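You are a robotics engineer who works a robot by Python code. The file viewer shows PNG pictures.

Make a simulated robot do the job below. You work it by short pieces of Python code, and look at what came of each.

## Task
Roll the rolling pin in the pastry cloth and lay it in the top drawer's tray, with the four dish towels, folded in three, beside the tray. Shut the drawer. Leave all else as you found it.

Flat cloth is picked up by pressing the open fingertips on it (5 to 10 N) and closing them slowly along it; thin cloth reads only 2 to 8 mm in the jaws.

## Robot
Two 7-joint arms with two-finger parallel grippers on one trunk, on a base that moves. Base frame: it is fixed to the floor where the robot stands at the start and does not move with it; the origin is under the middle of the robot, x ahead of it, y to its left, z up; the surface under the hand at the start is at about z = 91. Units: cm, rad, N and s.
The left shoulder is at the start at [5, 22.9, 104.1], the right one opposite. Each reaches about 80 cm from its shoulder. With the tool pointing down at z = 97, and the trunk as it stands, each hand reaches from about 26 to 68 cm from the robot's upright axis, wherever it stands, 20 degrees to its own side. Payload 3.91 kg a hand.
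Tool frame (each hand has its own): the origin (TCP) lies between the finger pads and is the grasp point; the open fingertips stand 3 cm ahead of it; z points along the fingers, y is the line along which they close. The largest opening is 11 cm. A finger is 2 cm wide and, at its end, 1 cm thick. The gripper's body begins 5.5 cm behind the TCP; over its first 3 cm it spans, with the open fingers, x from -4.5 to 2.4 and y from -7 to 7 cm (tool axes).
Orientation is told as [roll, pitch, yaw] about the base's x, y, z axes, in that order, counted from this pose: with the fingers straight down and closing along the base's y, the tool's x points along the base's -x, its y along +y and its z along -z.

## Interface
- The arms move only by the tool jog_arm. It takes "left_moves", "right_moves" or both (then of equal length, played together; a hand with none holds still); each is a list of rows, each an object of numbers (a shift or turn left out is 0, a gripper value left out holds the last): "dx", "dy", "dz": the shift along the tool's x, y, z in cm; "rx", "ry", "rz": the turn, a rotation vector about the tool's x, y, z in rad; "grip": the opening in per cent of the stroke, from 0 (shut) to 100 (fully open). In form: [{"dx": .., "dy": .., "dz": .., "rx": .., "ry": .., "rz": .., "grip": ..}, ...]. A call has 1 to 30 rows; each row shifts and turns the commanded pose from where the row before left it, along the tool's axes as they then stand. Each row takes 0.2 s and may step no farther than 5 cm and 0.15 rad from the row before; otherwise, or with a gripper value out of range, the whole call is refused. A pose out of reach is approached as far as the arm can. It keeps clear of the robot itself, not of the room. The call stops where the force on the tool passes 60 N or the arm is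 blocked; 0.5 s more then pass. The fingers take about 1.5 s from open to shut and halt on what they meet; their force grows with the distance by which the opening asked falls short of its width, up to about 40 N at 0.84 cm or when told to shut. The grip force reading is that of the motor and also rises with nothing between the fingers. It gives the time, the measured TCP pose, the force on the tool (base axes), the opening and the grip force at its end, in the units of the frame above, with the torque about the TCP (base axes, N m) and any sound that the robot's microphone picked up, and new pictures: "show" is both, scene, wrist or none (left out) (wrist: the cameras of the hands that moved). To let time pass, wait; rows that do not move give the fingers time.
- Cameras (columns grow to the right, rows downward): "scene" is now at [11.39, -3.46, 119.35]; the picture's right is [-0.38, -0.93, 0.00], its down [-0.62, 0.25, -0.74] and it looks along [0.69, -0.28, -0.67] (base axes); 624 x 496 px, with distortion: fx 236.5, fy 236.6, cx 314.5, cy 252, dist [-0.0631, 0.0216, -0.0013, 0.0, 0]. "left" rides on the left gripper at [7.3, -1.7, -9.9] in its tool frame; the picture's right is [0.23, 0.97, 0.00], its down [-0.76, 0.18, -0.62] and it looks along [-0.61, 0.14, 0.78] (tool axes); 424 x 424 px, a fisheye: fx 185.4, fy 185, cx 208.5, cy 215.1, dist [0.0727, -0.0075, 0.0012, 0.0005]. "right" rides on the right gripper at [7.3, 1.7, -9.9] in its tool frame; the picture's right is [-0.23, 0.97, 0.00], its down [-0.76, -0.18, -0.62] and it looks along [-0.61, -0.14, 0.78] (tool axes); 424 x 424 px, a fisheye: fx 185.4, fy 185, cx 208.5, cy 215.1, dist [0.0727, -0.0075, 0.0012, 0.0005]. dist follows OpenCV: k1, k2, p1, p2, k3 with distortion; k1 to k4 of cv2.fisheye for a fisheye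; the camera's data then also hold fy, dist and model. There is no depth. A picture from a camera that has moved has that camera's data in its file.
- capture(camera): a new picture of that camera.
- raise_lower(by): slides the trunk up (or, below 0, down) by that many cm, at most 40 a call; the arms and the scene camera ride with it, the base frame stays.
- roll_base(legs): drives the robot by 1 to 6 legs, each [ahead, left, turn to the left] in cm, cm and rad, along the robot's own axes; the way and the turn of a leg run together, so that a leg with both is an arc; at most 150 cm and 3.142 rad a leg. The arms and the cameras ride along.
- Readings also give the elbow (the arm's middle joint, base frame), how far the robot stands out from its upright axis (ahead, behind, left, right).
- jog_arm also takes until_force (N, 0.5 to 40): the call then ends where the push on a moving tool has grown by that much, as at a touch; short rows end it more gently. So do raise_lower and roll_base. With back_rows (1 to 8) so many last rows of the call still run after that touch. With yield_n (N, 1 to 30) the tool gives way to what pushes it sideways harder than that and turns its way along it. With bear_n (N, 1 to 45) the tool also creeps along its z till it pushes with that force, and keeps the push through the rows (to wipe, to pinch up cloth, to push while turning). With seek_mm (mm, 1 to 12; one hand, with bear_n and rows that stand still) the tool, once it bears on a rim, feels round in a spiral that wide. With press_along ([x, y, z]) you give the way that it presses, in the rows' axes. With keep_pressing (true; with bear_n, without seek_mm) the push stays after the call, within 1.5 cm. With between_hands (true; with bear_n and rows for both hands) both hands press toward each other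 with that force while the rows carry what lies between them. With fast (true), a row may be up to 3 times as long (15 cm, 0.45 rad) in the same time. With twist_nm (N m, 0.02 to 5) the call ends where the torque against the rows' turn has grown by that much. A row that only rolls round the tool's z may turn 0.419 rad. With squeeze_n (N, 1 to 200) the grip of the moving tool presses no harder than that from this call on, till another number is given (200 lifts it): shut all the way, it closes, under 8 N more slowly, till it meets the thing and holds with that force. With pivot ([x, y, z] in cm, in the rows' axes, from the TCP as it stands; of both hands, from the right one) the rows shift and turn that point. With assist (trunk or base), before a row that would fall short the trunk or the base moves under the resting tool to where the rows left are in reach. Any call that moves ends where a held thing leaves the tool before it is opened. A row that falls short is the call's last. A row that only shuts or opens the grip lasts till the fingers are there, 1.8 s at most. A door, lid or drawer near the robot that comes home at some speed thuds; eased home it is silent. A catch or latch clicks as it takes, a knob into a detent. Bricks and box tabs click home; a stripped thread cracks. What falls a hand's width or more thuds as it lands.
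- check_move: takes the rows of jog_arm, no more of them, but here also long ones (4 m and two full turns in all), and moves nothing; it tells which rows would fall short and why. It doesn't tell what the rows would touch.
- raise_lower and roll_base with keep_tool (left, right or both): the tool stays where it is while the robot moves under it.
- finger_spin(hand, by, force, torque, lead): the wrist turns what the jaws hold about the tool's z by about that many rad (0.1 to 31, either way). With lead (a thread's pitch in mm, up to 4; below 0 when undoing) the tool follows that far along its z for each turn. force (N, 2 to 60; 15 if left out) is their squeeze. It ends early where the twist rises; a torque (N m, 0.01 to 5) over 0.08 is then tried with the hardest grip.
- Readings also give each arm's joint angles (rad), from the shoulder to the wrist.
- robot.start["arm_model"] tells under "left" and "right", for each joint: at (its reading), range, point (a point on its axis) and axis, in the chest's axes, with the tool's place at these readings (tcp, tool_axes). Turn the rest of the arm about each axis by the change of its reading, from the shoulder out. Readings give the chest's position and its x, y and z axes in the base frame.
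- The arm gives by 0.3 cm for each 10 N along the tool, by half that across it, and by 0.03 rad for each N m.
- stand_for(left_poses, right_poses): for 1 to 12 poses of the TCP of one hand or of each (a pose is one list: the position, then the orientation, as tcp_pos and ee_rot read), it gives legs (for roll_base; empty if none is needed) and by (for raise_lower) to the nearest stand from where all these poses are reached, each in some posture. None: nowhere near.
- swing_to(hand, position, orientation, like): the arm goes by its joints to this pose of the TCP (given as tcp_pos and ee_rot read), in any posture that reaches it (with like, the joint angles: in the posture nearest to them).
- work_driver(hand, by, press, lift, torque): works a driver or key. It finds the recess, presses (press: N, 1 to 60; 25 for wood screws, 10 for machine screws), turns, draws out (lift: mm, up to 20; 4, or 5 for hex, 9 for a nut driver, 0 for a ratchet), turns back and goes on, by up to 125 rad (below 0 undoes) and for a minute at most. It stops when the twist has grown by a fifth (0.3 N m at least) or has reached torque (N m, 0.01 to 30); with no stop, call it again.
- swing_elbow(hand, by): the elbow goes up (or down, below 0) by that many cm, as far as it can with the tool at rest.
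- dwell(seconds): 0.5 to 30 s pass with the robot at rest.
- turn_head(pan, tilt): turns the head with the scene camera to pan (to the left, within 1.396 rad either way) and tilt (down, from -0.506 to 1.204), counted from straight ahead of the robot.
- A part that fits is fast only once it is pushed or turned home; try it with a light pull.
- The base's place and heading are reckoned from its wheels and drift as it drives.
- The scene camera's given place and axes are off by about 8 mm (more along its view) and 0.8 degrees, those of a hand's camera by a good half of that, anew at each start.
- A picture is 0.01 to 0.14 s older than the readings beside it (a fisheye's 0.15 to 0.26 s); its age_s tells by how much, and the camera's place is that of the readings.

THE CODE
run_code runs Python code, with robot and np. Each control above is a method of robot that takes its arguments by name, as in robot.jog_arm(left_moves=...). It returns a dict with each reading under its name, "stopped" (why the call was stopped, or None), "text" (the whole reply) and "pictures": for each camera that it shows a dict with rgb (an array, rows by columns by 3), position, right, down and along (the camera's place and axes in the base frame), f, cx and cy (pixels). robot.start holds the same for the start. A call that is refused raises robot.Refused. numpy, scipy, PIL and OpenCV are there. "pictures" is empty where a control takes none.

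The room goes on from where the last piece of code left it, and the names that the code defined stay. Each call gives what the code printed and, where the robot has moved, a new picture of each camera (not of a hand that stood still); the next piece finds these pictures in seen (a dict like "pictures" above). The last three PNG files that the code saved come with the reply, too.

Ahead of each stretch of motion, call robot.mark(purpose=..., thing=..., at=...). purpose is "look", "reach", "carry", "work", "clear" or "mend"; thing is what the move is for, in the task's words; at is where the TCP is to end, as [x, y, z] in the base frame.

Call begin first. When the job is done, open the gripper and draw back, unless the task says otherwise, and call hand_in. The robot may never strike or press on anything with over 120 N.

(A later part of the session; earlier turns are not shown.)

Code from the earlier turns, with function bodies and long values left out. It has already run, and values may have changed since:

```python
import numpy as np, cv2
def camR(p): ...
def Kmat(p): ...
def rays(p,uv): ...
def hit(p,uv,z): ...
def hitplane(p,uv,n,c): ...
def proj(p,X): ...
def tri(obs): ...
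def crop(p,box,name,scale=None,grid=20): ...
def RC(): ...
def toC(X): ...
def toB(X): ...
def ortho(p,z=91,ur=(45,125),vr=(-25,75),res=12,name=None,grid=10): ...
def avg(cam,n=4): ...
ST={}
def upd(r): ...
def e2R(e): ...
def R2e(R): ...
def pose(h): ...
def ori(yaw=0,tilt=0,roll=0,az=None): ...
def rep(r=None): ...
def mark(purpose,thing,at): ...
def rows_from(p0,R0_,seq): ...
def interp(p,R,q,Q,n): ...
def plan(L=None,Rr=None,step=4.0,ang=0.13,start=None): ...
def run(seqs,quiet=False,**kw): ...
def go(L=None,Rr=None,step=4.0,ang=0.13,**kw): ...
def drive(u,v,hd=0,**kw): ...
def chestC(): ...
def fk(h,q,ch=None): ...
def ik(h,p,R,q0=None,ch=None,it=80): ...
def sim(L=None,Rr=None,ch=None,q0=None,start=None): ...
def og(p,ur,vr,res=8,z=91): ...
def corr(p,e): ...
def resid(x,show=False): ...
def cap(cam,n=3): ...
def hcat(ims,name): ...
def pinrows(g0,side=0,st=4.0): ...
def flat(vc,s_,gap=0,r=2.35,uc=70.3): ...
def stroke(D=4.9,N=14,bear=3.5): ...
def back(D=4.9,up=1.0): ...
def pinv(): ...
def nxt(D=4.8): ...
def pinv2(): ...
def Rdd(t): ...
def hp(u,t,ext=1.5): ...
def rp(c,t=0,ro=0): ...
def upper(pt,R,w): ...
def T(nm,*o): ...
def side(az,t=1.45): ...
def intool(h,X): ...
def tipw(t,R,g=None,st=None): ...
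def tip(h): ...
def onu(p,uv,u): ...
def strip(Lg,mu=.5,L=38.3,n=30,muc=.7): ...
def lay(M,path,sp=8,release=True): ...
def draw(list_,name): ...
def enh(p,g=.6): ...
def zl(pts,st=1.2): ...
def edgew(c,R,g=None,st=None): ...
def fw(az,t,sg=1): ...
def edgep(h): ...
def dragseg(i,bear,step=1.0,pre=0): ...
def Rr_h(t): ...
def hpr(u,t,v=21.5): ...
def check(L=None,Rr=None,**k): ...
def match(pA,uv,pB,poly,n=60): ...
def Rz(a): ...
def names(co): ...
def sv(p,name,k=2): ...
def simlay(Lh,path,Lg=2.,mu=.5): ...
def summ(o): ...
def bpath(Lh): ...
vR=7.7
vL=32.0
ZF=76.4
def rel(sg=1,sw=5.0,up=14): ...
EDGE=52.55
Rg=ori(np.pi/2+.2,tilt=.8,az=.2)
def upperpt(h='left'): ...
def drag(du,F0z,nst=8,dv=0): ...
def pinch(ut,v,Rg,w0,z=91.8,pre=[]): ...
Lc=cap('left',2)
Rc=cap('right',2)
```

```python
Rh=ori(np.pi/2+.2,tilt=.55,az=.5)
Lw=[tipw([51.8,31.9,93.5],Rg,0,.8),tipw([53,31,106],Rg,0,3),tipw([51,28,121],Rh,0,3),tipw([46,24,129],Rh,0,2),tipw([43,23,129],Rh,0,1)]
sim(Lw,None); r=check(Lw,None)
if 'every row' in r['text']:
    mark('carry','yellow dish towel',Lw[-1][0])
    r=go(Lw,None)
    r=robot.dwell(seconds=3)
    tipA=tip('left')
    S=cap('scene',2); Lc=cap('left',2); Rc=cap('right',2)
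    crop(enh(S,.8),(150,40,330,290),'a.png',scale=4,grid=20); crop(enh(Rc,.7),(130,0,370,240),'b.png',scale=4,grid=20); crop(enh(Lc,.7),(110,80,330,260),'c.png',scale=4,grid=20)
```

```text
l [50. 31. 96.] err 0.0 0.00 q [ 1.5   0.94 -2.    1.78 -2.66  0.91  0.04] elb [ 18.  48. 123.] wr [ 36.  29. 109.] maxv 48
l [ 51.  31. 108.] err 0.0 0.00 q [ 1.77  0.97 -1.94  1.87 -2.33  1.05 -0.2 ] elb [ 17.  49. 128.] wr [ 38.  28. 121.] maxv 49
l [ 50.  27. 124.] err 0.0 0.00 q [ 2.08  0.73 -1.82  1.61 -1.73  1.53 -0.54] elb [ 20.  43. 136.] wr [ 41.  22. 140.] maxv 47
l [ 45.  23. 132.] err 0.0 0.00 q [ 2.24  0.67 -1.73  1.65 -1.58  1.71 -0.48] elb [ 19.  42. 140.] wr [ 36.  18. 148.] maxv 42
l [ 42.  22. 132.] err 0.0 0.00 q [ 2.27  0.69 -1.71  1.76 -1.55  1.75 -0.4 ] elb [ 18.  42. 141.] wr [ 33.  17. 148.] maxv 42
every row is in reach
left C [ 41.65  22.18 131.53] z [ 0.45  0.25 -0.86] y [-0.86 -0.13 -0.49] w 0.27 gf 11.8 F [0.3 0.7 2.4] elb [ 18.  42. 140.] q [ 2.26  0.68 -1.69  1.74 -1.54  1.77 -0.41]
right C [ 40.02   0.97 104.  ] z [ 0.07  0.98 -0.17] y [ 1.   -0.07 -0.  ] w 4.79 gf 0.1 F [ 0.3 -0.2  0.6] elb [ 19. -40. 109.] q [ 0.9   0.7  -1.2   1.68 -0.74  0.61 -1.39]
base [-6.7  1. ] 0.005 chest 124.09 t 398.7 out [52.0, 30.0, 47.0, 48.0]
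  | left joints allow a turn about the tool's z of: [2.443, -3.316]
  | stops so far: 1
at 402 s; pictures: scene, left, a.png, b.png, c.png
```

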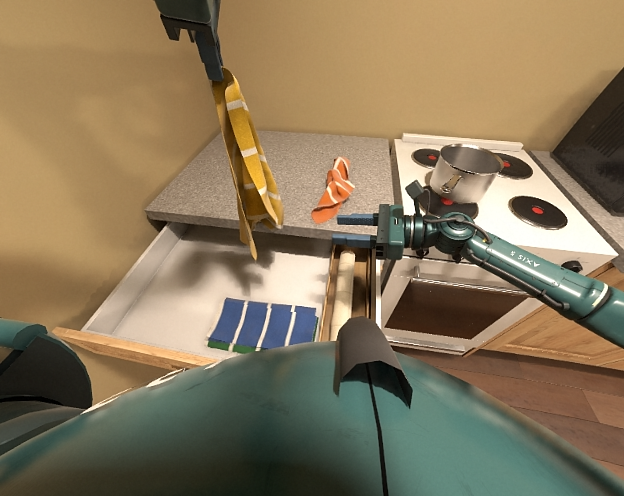

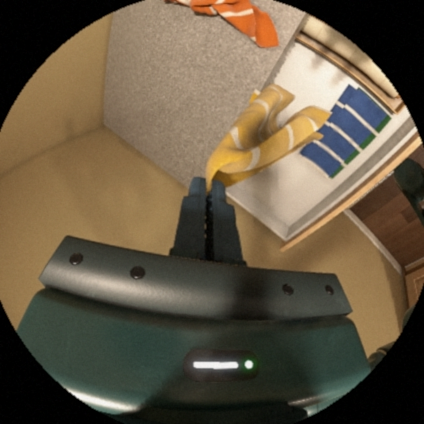

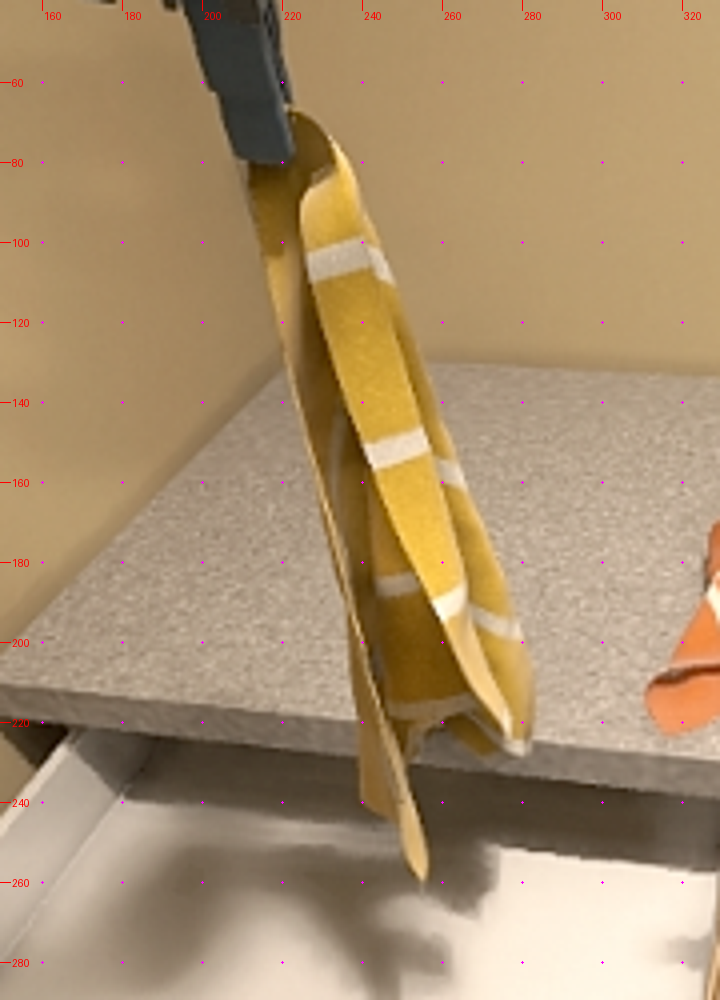

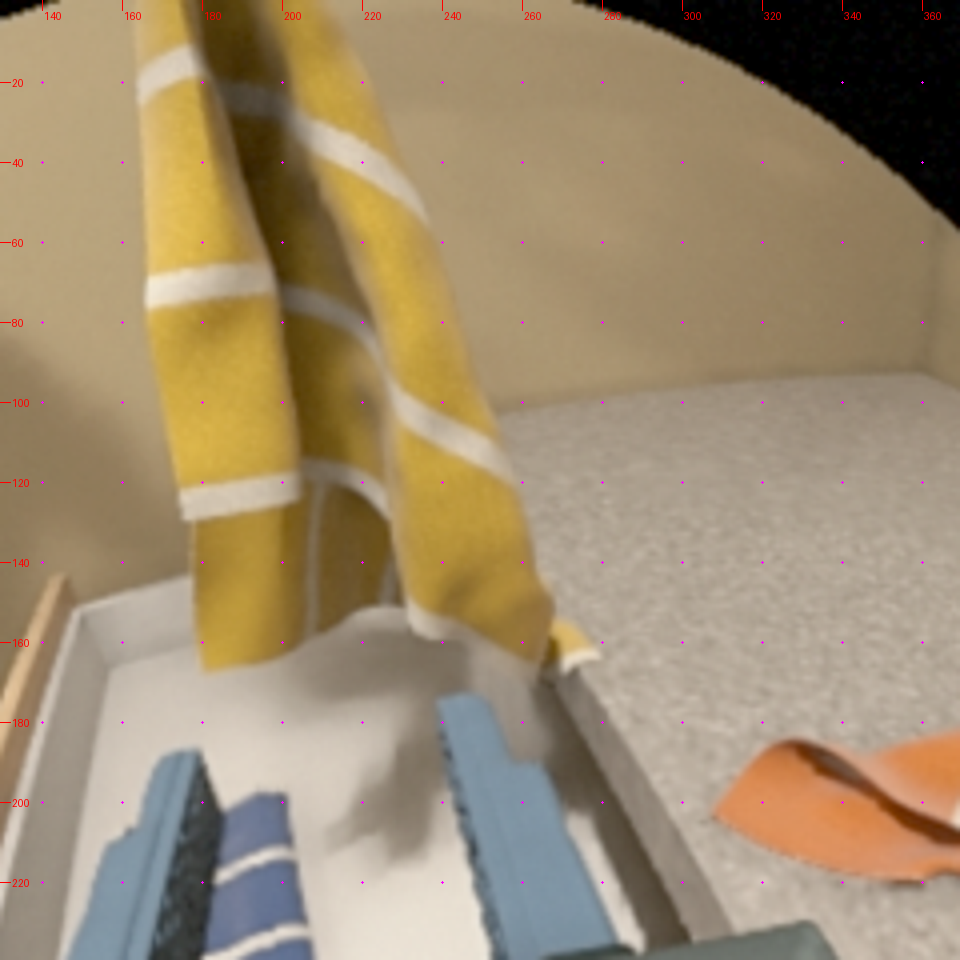

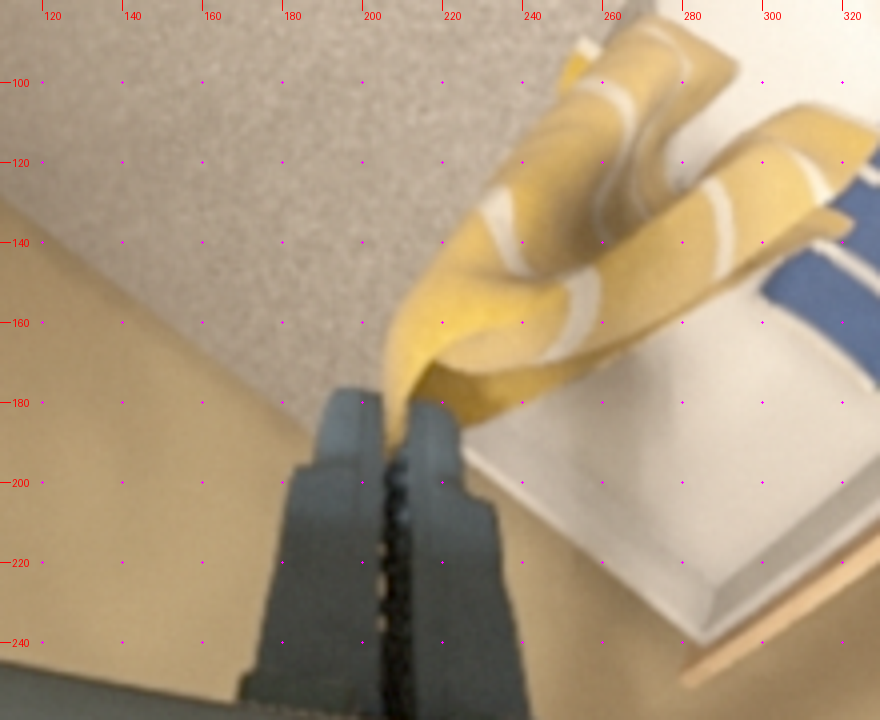

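```python
Bc=T('B',(S,(276,226)),(Rc,(175,129)))
s3=T('s3',(S,(259,192)),(Rc,(166,73)))
Bl=T('fold',(S,(281,225)),(Rc,(204,123)))
RLc=pose('left')[1]
dd=1.35; tpn=np.array([41,24,129.5])
Bn=tpn+Rz(dd)@(Bc-tipA); print(Bn, np.arctan2(*(Bl-Bc)[[1,0]])+dd)
Lw=[tipw(tipA+(tpn-tipA)*s,Rz(dd*s)@RLc) for s in (.5,1)]
sim(Lw,None)
```

```text
B [ 37.2  15.3 105.4] [0.08 0.08] dist to tip 25.4
s3 [ 38.1  17.8 112.3] [0.23 0.23] dist to tip 18.1
fold [ 40.3  15.4 104.2] [0.97 0.97] dist to tip 26.0
[ 47.17720894  16.65868958 105.94277795] 1.3884383026031202
l [ 41.  22. 132.] err 0.0 0.00 q [ 2.32  0.47 -1.87  1.5  -1.41  1.97  0.14] elb [ 20.  36. 143.] wr [ 38.  13. 148.] maxv 39
l [ 41.  23. 132.] err 0.0 0.00 q [ 2.46  0.2  -2.35  1.18 -0.95  1.97  0.5 ] elb [ 19.  29. 147.] wr [ 44.  13. 148.] maxv 33
at 402 s; pictures: none, as the robot has not moved
```

```python
dd=1.25; tpn=np.array([38,25,128.5])
Bn=tpn+Rz(dd)@(Bc-tipA); print(Bn)
RLn_=ori(np.pi/2+.2+dd,tilt=.45,az=.5+dd-.1)
Lw=[tipw(tipA+(tpn-tipA)*.5,ori(np.pi/2+.2+dd/2,tilt=.5,az=.5+dd/2)),tipw(tpn,RLn_)]
Rr_=side(1.35,1.5)
Rw=[(Bn-12*Rr_[:,2]+[0,0,.8],Rr_,44)]*2
sim(Lw,Rw); r=check(Lw,Rw)
if 'every row' in r['text']:
    mark('reach','yellow dish towel second corner',Rw[-1][0])
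    Rw=[(pose('right')[0],pose('right')[1],44),Rw[0]]
    r=go(Lw,Rw,ang=.08)
    r=robot.dwell(seconds=3)
    tipA=tip('left')
    S=cap('scene',2); Rc=cap('right',2)
    crop(enh(S,.8),(150,40,350,300),'a.png',scale=4,grid=20); crop(enh(Rc,.7),(100,0,340,240),'b.png',scale=4,grid=20)
    print(proj(S,toB(Bn)),proj(Rc,toB(Bn)))
```

```text
[ 43.41344052  17.07867368 104.94277795]
l [ 40.  23. 131.] err 0.0 0.00 q [ 2.31  0.54 -1.81  1.59 -1.4   1.97  0.14] elb [ 19.  39. 142.] wr [ 36.  14. 148.] maxv 40
l [ 38.  24. 131.] err 0.0 0.00 q [ 2.45  0.46 -2.08  1.48 -1.11  1.97  0.63] elb [ 17.  36. 145.] wr [ 39.  15. 148.] maxv 37
r [ 41.   5. 107.] err 0.0 0.00 q [ 0.91  0.62 -1.24  1.75 -0.8   0.32 -1.31] elb [ 20. -38. 109.] wr [ 37. -13. 108.] maxv -38
r [ 41.   5. 107.] err 0.0 0.00 q [ 0.91  0.62 -1.24  1.75 -0.8   0.32 -1.31] elb [ 20. -38. 109.] wr [ 37. -13. 108.] maxv -38
every row is in reach
left C [ 38.14  23.71 131.26] z [-0.03  0.43 -0.9 ] y [-0.13 -0.9  -0.42] w 0.27 gf 12.6 F [ 0.1 -1.4  1.2] elb [ 17.  36. 146.] q [ 2.46  0.45 -2.1   1.47 -1.1   1.96  0.62]
right C [ 40.78   5.42 106.57] z [ 0.22  0.97 -0.07] y [ 0.98 -0.22  0.  ] w 4.79 gf 0.0 F [ 0.3 -0.2  0.5] elb [ 20. -38. 109.] q [ 0.92  0.62 -1.24  1.76 -0.81  0.31 -1.3 ]
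base [-6.7  1. ] 0.005 chest 124.0 t 405.8 out [55.0, 30.0, 42.0, 46.0]
  | left joints allow a turn about the tool's z of: [3.665, -2.443]
  | right joints allow a turn about the tool's z of: [5.934, -1.92]
  | stops so far: 1
[[275.89810495 207.15005466]] [[212.65890678 157.84077095]]
at 409 s; pictures: scene, right, left, a.png, b.png
```

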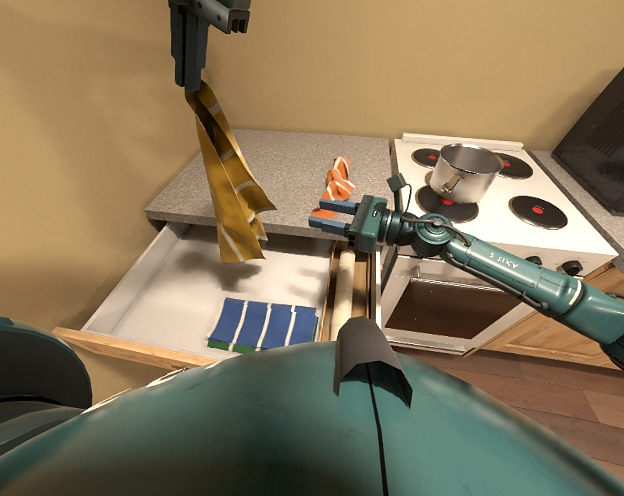

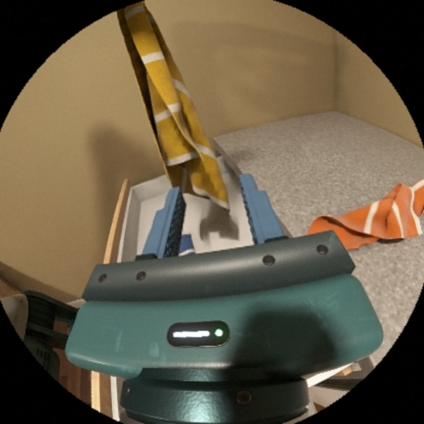

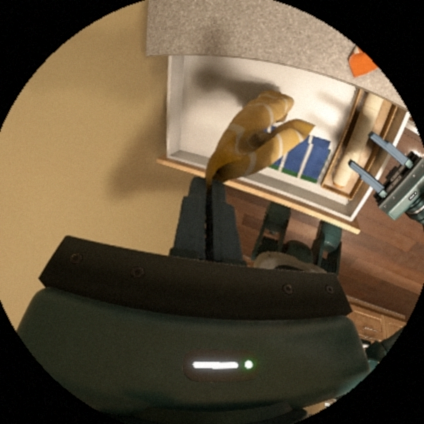

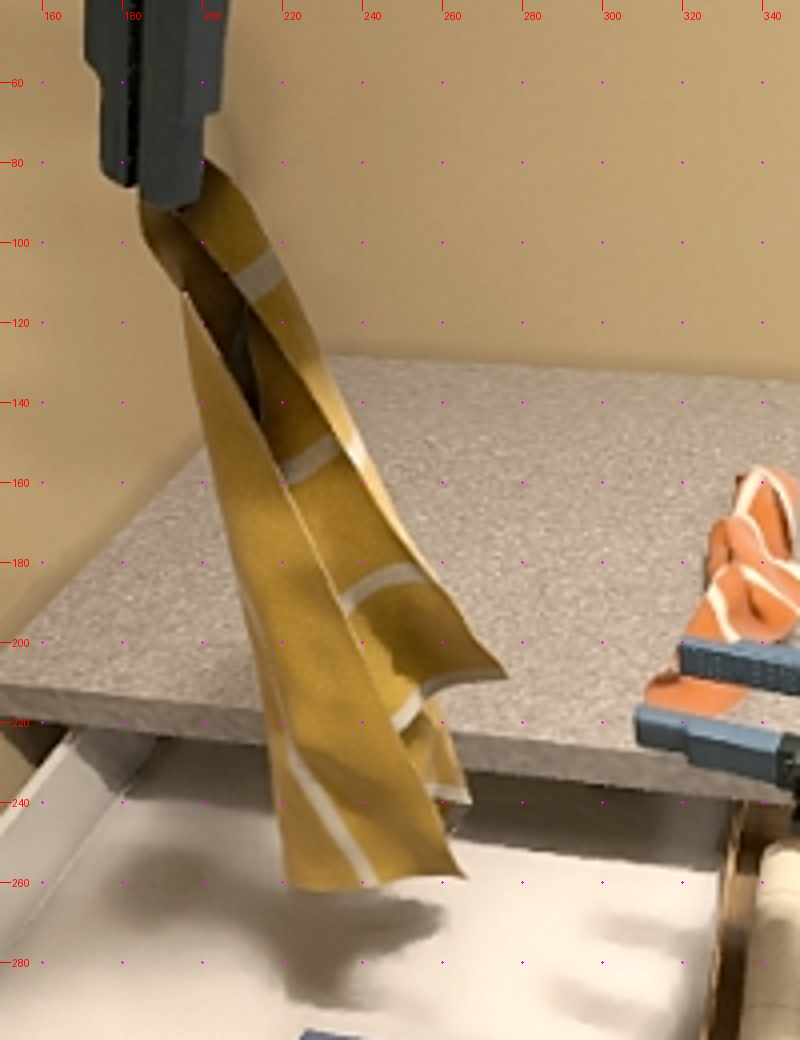

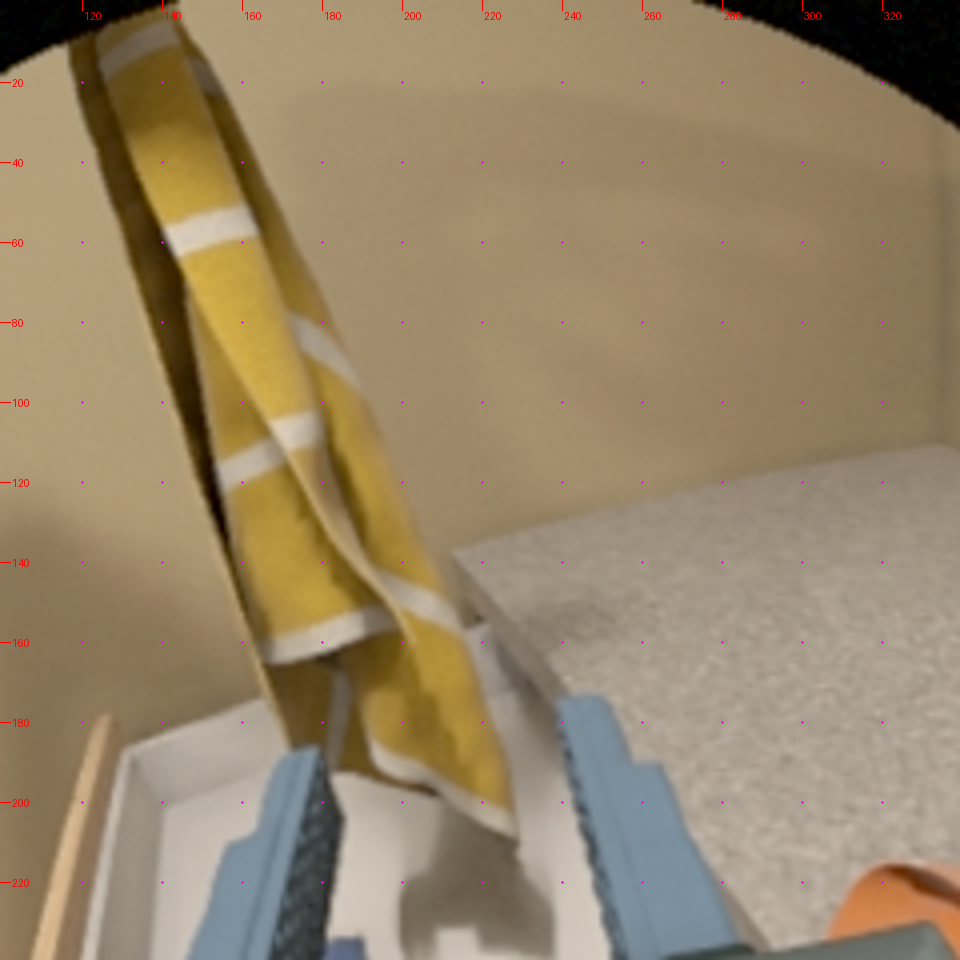

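```python
Bc=T('B',(S,(276.5,209)),(Rc,(203,161))); print(intool('right',Bc))
eR=[(203,161),(196,149),(184,135),(175,120),(168,106),(143,62)]
for uv in [(268,199),(261,188),(255,181),(236,152)]:
    b=match(S,uv,Rc,eR); print('short',uv,round(b[0],2),b[1].round(1),b[2].round(0),intool('right',b[1]))
eR=[(203,161),(198,156),(190,158),(178,163),(166,165)]
for uv in [(270,209.5),(263,210),(256,214),(249,222)]:
    b=match(S,uv,Rc,eR); print('long',uv,round(b[0],2),b[1].round(1),b[2].round(0),intool('right',b[1]))
T('C',(S,(266,259)),(Rc,(173,186)))
```

```text
B [ 42.1  16.5 105.3] [0.16 0.16] dist to tip 25.1
[-0.4 -1.1 11.2]
short (268, 199) 0.0 [ 40.7  17.4 109.1] [183. 133.] [ 3.4 -2.7 11.5]
short (261, 188) 0.0 [ 40.2  18.1 111.9] [170. 110.] [ 6.3 -3.4 11.8]
short (255, 181) 0.01 [ 39.8  18.9 113.6] [163.  97.] [ 8.  -3.9 12.3]
short (236, 152) 0.96 [ 39.1  20.9 118.7] [143.  62.] [13.2 -5.  13.8]
long (270, 209.5) 0.08 [ 41.8  17.8 105.5] [198. 156.] [-0.2 -1.8 12.4]
long (263, 210) 0.3 [ 42.   19.5 104.9] [198. 156.] [-0.7 -2.  14.1]
long (256, 214) 0.0 [ 41.6  21.2 104.1] [195. 157.] [-1.4 -2.7 15.7]
long (249, 222) 0.0 [ 39.4  22.1 103.6] [181. 162.] [-1.8 -5.  16.1]
C [35.6 18.7 99.8] [2.33 2.33] dist to tip 29.5
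at 409 s; pictures: none, as the robot has not moved
```

```python
from scipy.spatial.transform import Rotation as Rot_
pr_,Rr_=pose('right')
Rn_=Rr_@Rot_.from_rotvec([.22,0,0]).as_matrix()@Rot_.from_rotvec([0,0,-.3]).as_matrix()
tpt=pr_+Rr_@[.45,-2.2,13.7]
mark('reach','yellow dish towel second corner',tpt-3*Rn_[:,2])
r=go(None,[tipw(tpt-5*Rn_[:,2],Rn_,36,1.8),tipw(tpt,Rn_,34,1.1)])
S=cap('scene',2); Rc=cap('right',2)
crop(enh(S,.8),(220,160,330,260),'a.png',scale=7,grid=10); crop(enh(Rc,.7),(140,110,280,260),'b.png',scale=6,grid=10)
```

```text
left C [ 38.15  23.7  131.25] z [-0.03  0.43 -0.9 ] y [-0.13 -0.9  -0.43] w 0.27 gf 11.9 F [ 0.2 -1.4  1.2] elb [ 17.  36. 146.] q [ 2.46  0.45 -2.1   1.47 -1.1   1.96  0.62]
right C [ 41.61  16.34 106.23] z [ 0.    1.   -0.07] y [0.96 0.02 0.28] w 3.69 gf 0.1 F [ 0.2 -0.1  0.5] elb [ 24. -27. 107.] q [ 0.94  0.23 -1.17  1.37 -0.88  0.59 -1.61]
base [-6.7  1. ] 0.005 chest 124.0 t 411.7 out [55.0, 30.0, 42.0, 35.0]
  | right joints allow a turn about the tool's z of: [5.934, -1.571]
  | stops so far: 1
at 412 s; pictures: scene, right, a.png, b.png
```

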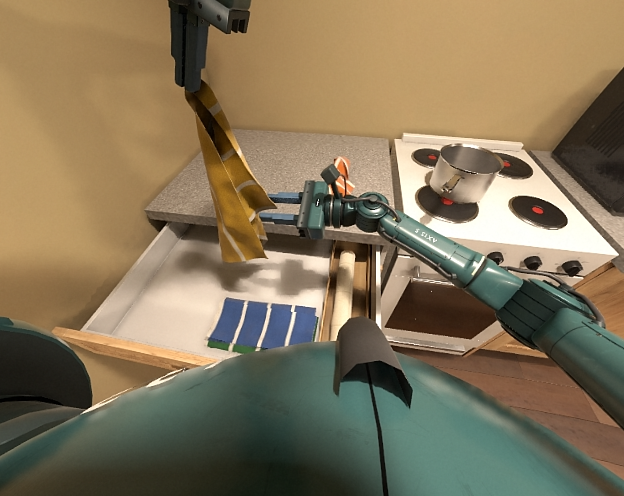

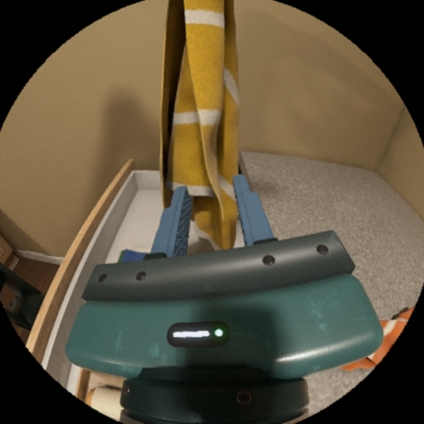

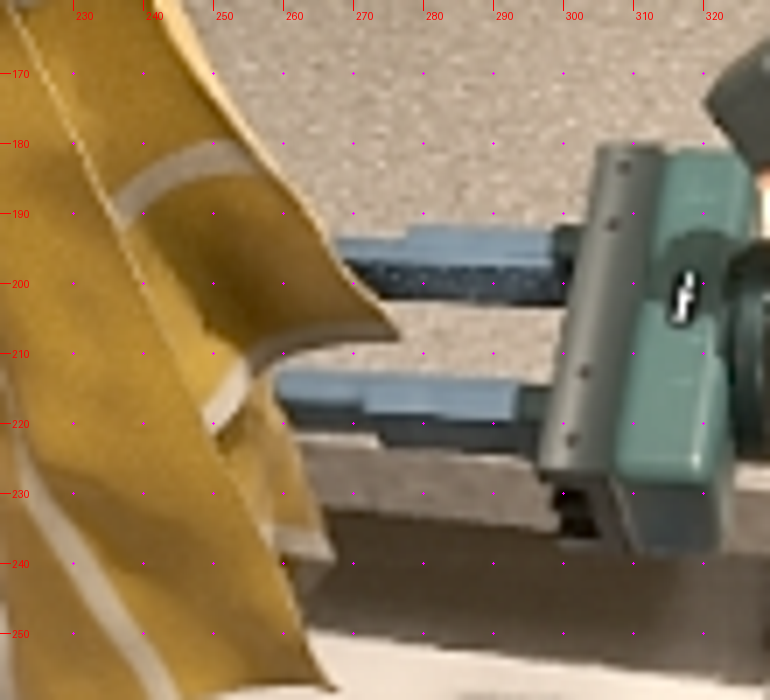

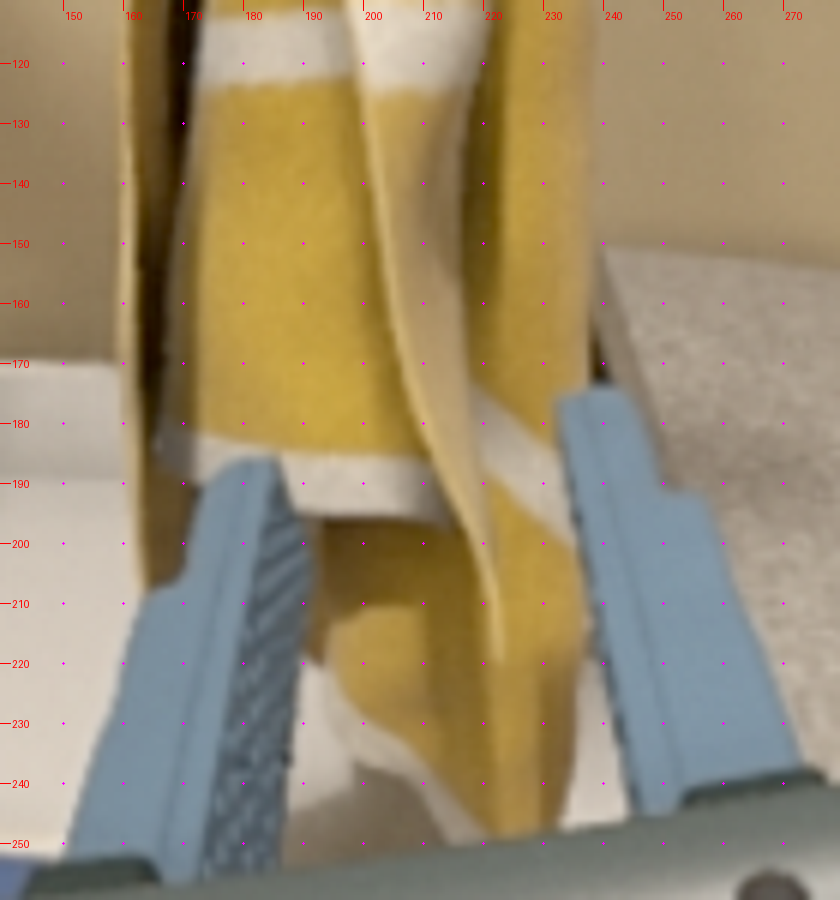

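```python
Bc=T('B',(S,(276.5,208)),(Rc,(222.5,219))); bt=intool('right',Bc); print(bt)
pr_,Rr_=pose('right')
sh=np.array([np.clip(bt[0]+1.0,-.8,.8),np.clip(bt[1]*.6,-.7,.7),np.clip(bt[2]-.5,-.8,.8)]); print(sh)
r=go(None,[(pr_+Rr_@sh,Rr_,0)])
S=cap('scene',1); Rc=cap('right',1)
crop(enh(S,.8),(220,160,330,260),'a.png',scale=6,grid=10)
print(tip('left'),tip('right'),np.linalg.norm(tip('left')-tip('right')))
```

```text
B [ 42.4  16.5 105.5] [0.12 0.12] dist to tip 25.0
[-0.9  0.5  0.2]
[ 0.1  0.3 -0.3]
left C [ 38.15  23.72 131.25] z [-0.03  0.43 -0.9 ] y [-0.13 -0.9  -0.42] w 0.27 gf 11.7 F [ 0.1 -1.4  1.3] elb [ 17.  36. 146.] q [ 2.46  0.45 -2.1   1.47 -1.1   1.96  0.62]
right C [ 41.92  15.96 106.46] z [ 0.    1.   -0.07] y [0.96 0.02 0.28] w 0.19 gf 40.1 F [ 0.1 -0.2  0.6] elb [ 24. -27. 107.] q [ 0.95  0.24 -1.17  1.37 -0.88  0.6  -1.61]
base [-6.7  1. ] 0.005 chest 124.0 t 412.4 out [55.0, 30.0, 42.0, 36.0]
  | right joints allow a turn about the tool's z of: [5.934, -1.571]
  | stops so far: 1
[ 38.04888878  25.01405544 128.54577614] [ 41.93873037  18.95550502 106.24199332] 23.43705675145786
at 413 s; pictures: scene, right, a.png
```

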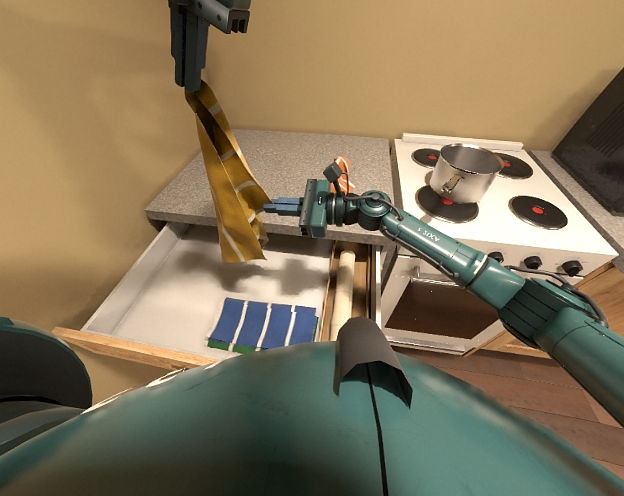

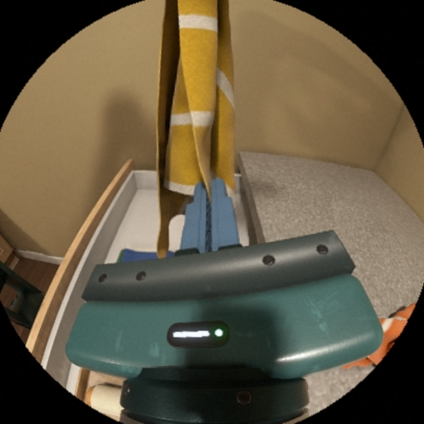

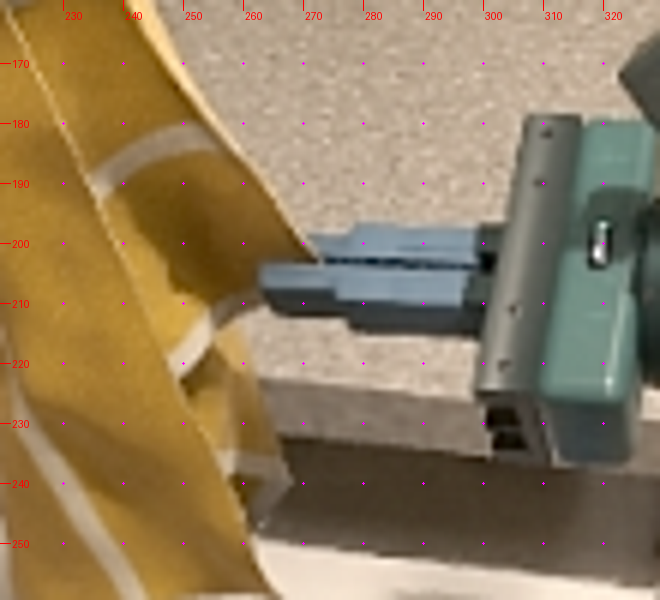

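```python
Fw=lambda f: Rot_.from_rotvec([0,-f,0]).as_matrix()
RR=Fw(.28)@ori(-np.pi/2,tilt=.12,az=np.pi/2); RL=Fw(.28)@ori(np.pi/2,tilt=.3,az=-np.pi/2)
Lw=[tipw([40,27.5,126.5],ori(2.55,tilt=.3,az=1.0)),tipw([42,30,124],ori(2.05,tilt=.27,az=-.2)),tipw([45,31.9,119],RL)]
Rw=[tipw([42.5,13.5,110],Fw(.1)@side(1.57,1.05)),tipw([43,9.5,115.5],Fw(.2)@side(1.57,.6)),tipw([45,7.7,119],RR)]
sim(Lw,Rw); r=check(Lw,Rw)
if 'every row' in r['text']:
    mark('work','yellow dish towel',Lw[-1][0])
    r=go(Lw,Rw,ang=.11)
    r=robot.dwell(seconds=2); upd(r); print(r['text'][:0])
    S=cap('scene',2); Lc=cap('left',2); Rc=cap('right',2)
    crop(enh(S,.8),(150,70,350,320),'a.png',scale=4,grid=20)
```

```text
l [ 40.  27. 129.] err 0.0 0.00 q [ 2.44  0.69 -2.02  1.63 -1.22  1.76  0.18] elb [ 15.  43. 143.] wr [ 36.  22. 148.] maxv 43
l [ 41.  30. 127.] err 0.0 0.00 q [ 2.35  0.95 -1.94  1.67 -1.23  1.57 -0.42] elb [ 13.  48. 137.] wr [ 36.  31. 145.] maxv 48
l [ 44.  33. 122.] err 0.0 0.00 q [ 2.16  1.07 -1.89  1.58 -1.15  1.39 -1.12] elb [ 12.  50. 133.] wr [ 39.  38. 139.] maxv 50
r [ 42.  11. 111.] err 0.0 0.00 q [ 1.53  0.42 -1.61  1.58 -1.03  0.56 -0.79] elb [ 28. -32. 123.] wr [ 41.  -6. 121.] maxv -32
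r [ 43.   8. 118.] err 0.0 0.00 q [ 1.97  0.34 -1.79  1.58 -1.12  0.86 -0.47] elb [ 27. -30. 135.] wr [ 39.  -3. 133.] maxv -30
r [ 44.   7. 122.] err 0.0 0.00 q [ 2.17  0.05 -1.89  1.3  -1.12  1.27 -0.42] elb [ 25. -21. 141.] wr [ 39.   5. 140.] maxv -21
every row is in reach
left C [ 44.21  32.85 121.73] z [ 0.26 -0.3  -0.92] y [-0.96  0.   -0.28] w 0.27 gf 12.2 F [-0.3  2.8 -0.1] elb [ 12.  50. 133.] q [ 2.15  1.07 -1.88  1.58 -1.16  1.39 -1.13]
right C [ 44.2    7.34 121.88] z [ 0.28  0.12 -0.95] y [0.96 0.   0.28] w 0.19 gf 40.2 F [ 0.3 -0.2  0.4] elb [ 25. -22. 141.] q [ 2.16  0.06 -1.88  1.31 -1.15  1.28 -0.41]
base [-6.7  1. ] 0.005 chest 124.15 t 416.2 out [55.0, 30.0, 56.0, 30.0]
  | left joints allow a turn about the tool's z of: [1.92, -4.189]
  | right joints allow a turn about the tool's z of: [3.84, -2.618]
  | stops so far: 1
at 418 s; pictures: scene, right, left, a.png
```

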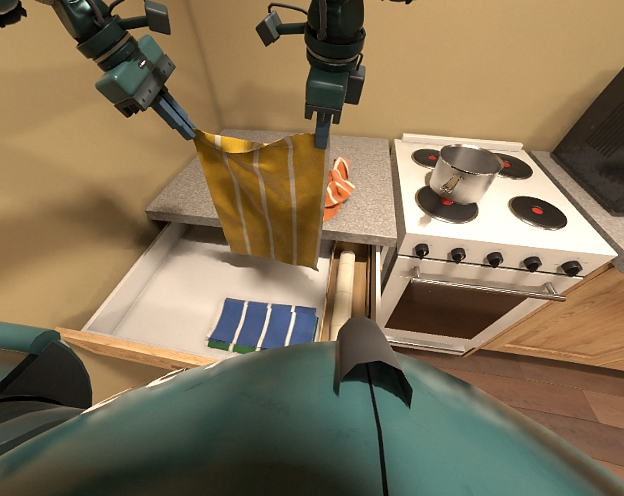

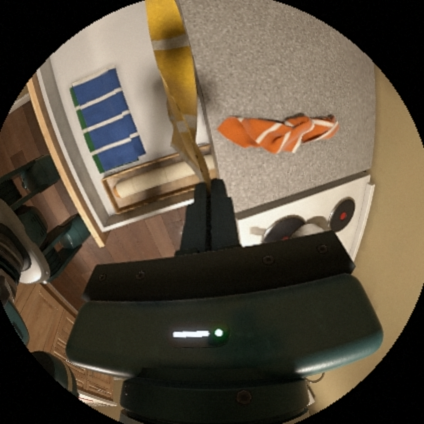

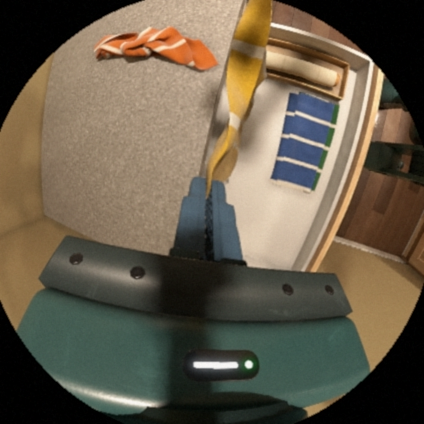

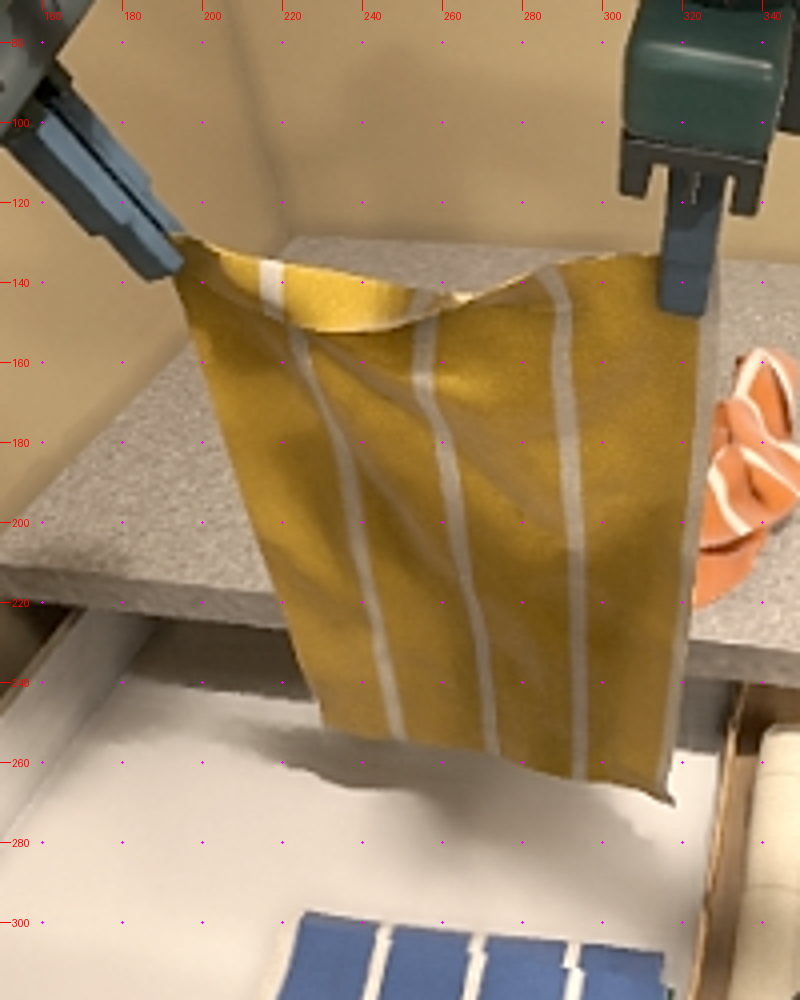

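```python
r=go([tipw([45,33.3,119],RL,None,.5)],[tipw([45,7.6,119],RR,None,.5)])
r=robot.dwell(seconds=1.0); upd(r); print(ST['left_mean force'],ST['right_mean force'])
S=cap('scene',2); Lc=cap('left',2); Rc=cap('right',2)
crop(enh(S,.8),(160,100,350,320),'a.png',scale=5,grid=20); crop(enh(Lc,.8),(170,20,290,200),'b.png',scale=5,grid=10); crop(enh(Rc,.8),(130,20,250,200),'c.png',scale=5,grid=10)
```

```text
left C [ 44.25  34.07 121.73] z [ 0.26 -0.3  -0.92] y [-0.96 -0.   -0.28] w 0.27 gf 11.9 F [-0.2  0.1  0.1] elb [ 12.  51. 132.] q [ 2.14  1.09 -1.88  1.56 -1.16  1.4  -1.16]
right C [ 44.2    7.26 121.85] z [ 0.27  0.12 -0.95] y [0.96 0.01 0.28] w 0.19 gf 40.8 F [0.4 1.6 0.3] elb [ 25. -22. 141.] q [ 2.16  0.06 -1.88  1.31 -1.15  1.28 -0.42]
base [-6.7  1. ] 0.005 chest 124.15 t 419.5 out [55.0, 30.0, 56.0, 30.0]
  | left joints allow a turn about the tool's z of: [1.745, -4.189]
  | right joints allow a turn about the tool's z of: [3.84, -2.618]
  | stops so far: 1
[-0.22, 0.36, 0.1] [1.16, 1.57, 0.36]
at 421 s; pictures: scene, left, a.png, b.png, c.png
```

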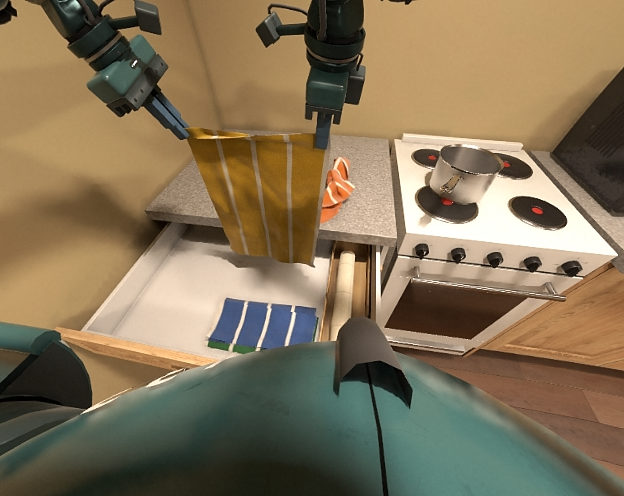

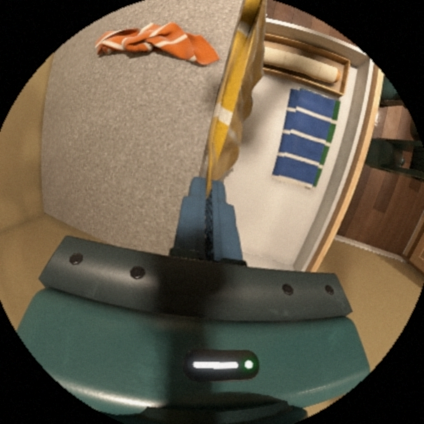

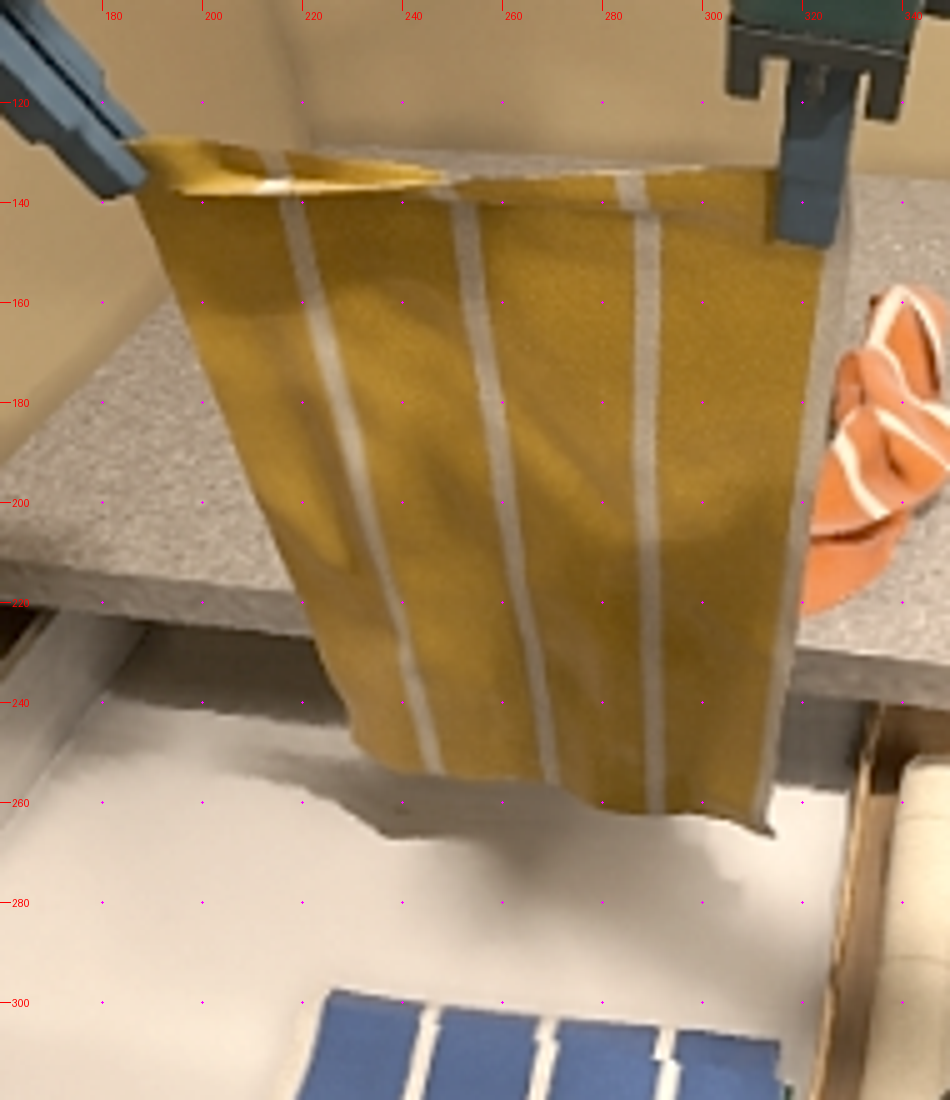

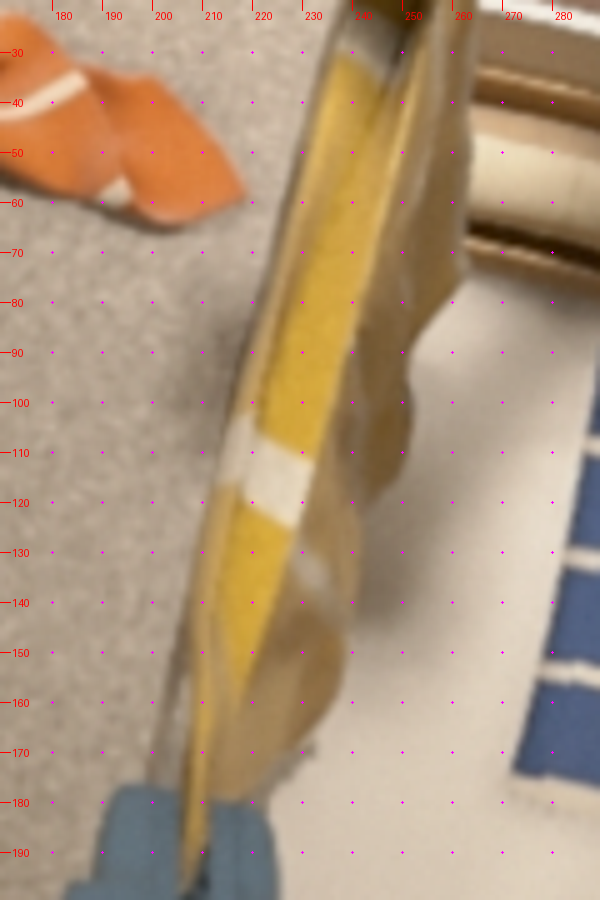

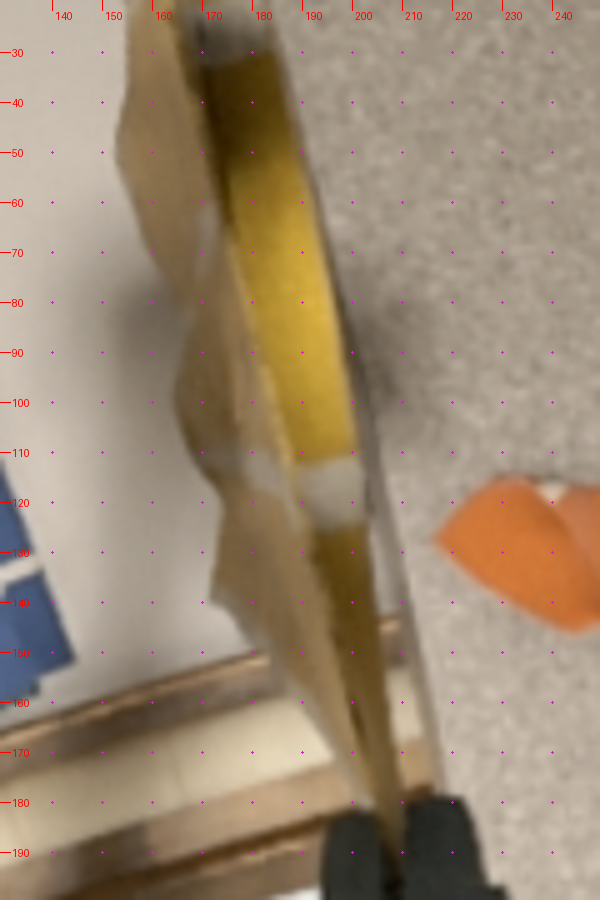

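```python
tipA=tip('right')
T('BR',(S,(314.5,266.5)),(Rc,(171.5,139)),(Lc,(262.5,76)))
T('mid',(S,(279,262)),(Rc,(164.5,100)),(Lc,(252,104)))
tipA=tip('left')
T('BL',(S,(230,248)),(Lc,(232,170)))
T('BL2',(S,(240,254)),(Lc,(239,152)),(Rc,(152.5,48)))
print('blue far edge',toC(hit(Rc,(144.5,152),77.2)).round(1),toC(hit(Lc,(272,174),77.2)).round(1),toC(hit(S,(225.5,297.5),77.2)).round(1),toC(hit(S,(315.5,308),77.2)).round(1))
print('tray',toC(hit(S,(322,318),79)).round(1),toC(hit(S,(331,258),79)).round(1),toC(hit(Rc,(140,163),79)).round(1))
```

```text
BR [44.1  9.1 84.3] [0.26 0.16 0.28] dist to tip 34.7
mid [44.6 18.5 85.2] [0.93 0.71 1.  ] dist to tip 35.5
BL [45.7 34.5 86. ] [0.3 0.3] dist to tip 33.0
BL2 [45.  30.8 85.8] [0.6  0.85 1.09] dist to tip 33.3
blue far edge [[35.9  7.3 77.2]] [[34.4 33.6 77.2]] [[34.4 33.7 77.2]] [[35.2  7.2 77.2]]
tray [[31.7  5.  79. ]] [[52.3  4.9 79. ]] [[33.9  5.  79. ]]
at 421 s; pictures: none, as the robot has not moved
```

```python
def paths(Lh,Wd):
    q=Lh-2*Wd
    return [(-.9,Lh+2.8)],[(0,Lh+.4),(3,Lh-1.8),(6,Lh-5),(Wd-.5,Lh-Wd+1.5)],[(Wd,Lh-Wd+.8),(Wd-4.3,Lh-Wd-1.6),(-2.4,q-.4),(2,q-2.1),(q-3.5,4),(q-2.5,2)]
def zb(pts,st=1.2,dl=0,dr=0): return [tipw([Ue+dl-x,vL,ZF+h],RL,None,st) for x,h in pts],[tipw([Ue+dr-x,vR,ZF+h],RR,None,st) for x,h in pts]
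Ue=47.8; ZF=75.8; vR=7.6; vL=33.3
ph1,ph1b,ph2=paths(34.1,11.9)
La,Ra=zb(ph1+ph1b+ph2); r=check(La,Ra); sim(La[-4:],Ra[-4:])
if 'every row' in r['text']:
    mark('work','yellow dish towel',zb(ph1b)[0][-1][0])
    r=go(*zb(ph1,1.5)); r=robot.dwell(seconds=1.5)
    r=go(*zb(ph1b,1.0))
    S=cap('scene',2); Lc=cap('left',2); Rc=cap('right',2)
    crop(enh(Lc,.8),(120,0,300,210),'b.png',scale=4,grid=20); crop(enh(Rc,.8),(130,0,310,210),'c.png',scale=4,grid=20)
```

```text
every row is in reach
l [49. 34. 88.] err 0.0 0.00 q [ 1.45  0.88 -2.01  1.25 -1.17  0.7  -1.45] elb [ 19.  47. 121.] wr [ 44.  40. 106.] maxv 51
l [45. 34. 87.] err 0.0 0.00 q [ 1.46  0.98 -2.08  1.43 -1.28  0.6  -1.35] elb [ 17.  49. 121.] wr [ 40.  40. 104.] maxv 49
l [40. 34. 83.] err 0.0 0.00 q [ 1.41  1.03 -2.16  1.53 -1.4   0.46 -1.26] elb [ 15.  50. 120.] wr [ 35.  40. 100.] maxv 50
l [39. 34. 81.] err 0.0 0.00 q [ 1.36  1.01 -2.18  1.52 -1.41  0.4  -1.26] elb [ 15.  50. 119.] wr [34. 40. 98.] maxv 50
r [49.  7. 89.] err 0.0 0.00 q [ 1.53 -0.12 -2.22  1.   -1.47  0.79 -0.4 ] elb [ 29. -16. 122.] wr [ 44.   5. 107.] maxv -16
r [45.  7. 87.] err 0.0 0.00 q [ 1.58 -0.11 -2.3   1.2  -1.58  0.71 -0.16] elb [ 29. -17. 123.] wr [ 40.   5. 105.] maxv -17
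r [40.  7. 83.] err 0.0 0.00 q [ 1.55 -0.15 -2.4   1.32 -1.76  0.64  0.12] elb [ 29. -15. 122.] wr [ 35.   5. 101.] maxv -15
r [39.  7. 81.] err 0.0 0.00 q [ 1.51 -0.17 -2.43  1.3  -1.81  0.62  0.18] elb [ 29. -15. 121.] wr [34.  5. 99.] maxv -15
left C [ 47.94  34.14 115.4 ] z [ 0.26 -0.29 -0.92] y [-0.96  0.   -0.27] w 0.27 gf 11.4 F [-0.4 -0.6  0. ] elb [ 15.  50. 131.] q [ 2.02  1.02 -1.94  1.46 -1.17  1.25 -1.24]
right C [ 47.92   7.19 115.47] z [ 0.27  0.12 -0.95] y [ 0.96 -0.    0.27] w 0.19 gf 39.8 F [0.4 2.9 0.7] elb [ 27. -20. 137.] q [ 2.03  0.02 -1.96  1.22 -1.2   1.18 -0.47]
base [-6.7  1. ] 0.005 chest 124.04 t 422.2 out [59.0, 30.0, 55.0, 30.0]
  | left joints allow a turn about the tool's z of: [1.745, -4.363]
  | right joints allow a turn about the tool's z of: [3.84, -2.443]
  | stops so far: 1
left C [ 35.56  34.14 102.26] z [ 0.27 -0.3  -0.92] y [-0.96  0.   -0.28] w 0.27 gf 12.0 F [-0.6 -0.5  0. ] elb [  5.  54. 125.] q [ 1.92  1.41 -2.09  2.01 -1.48  0.98 -1.08]
right C [ 35.51   7.3  102.36] z [ 0.28  0.12 -0.95] y [ 0.96 -0.    0.28] w 0.19 gf 39.9 F [0.3 2.9 0.5] elb [ 27. -20. 137.] q [ 2.03  0.   -2.15  1.78 -1.52  0.85  0.16]
base [-6.7  1. ] 0.005 chest 124.09 t 428.5 out [46.0, 30.0, 60.0, 30.0]
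  | left joints allow a turn about the tool's z of: [1.92, -4.014]
  | right joints allow a turn about the tool's z of: [3.142, -3.142]
  | stops so far: 1
at 429 s; pictures: scene, right, left, b.png, c.png
```

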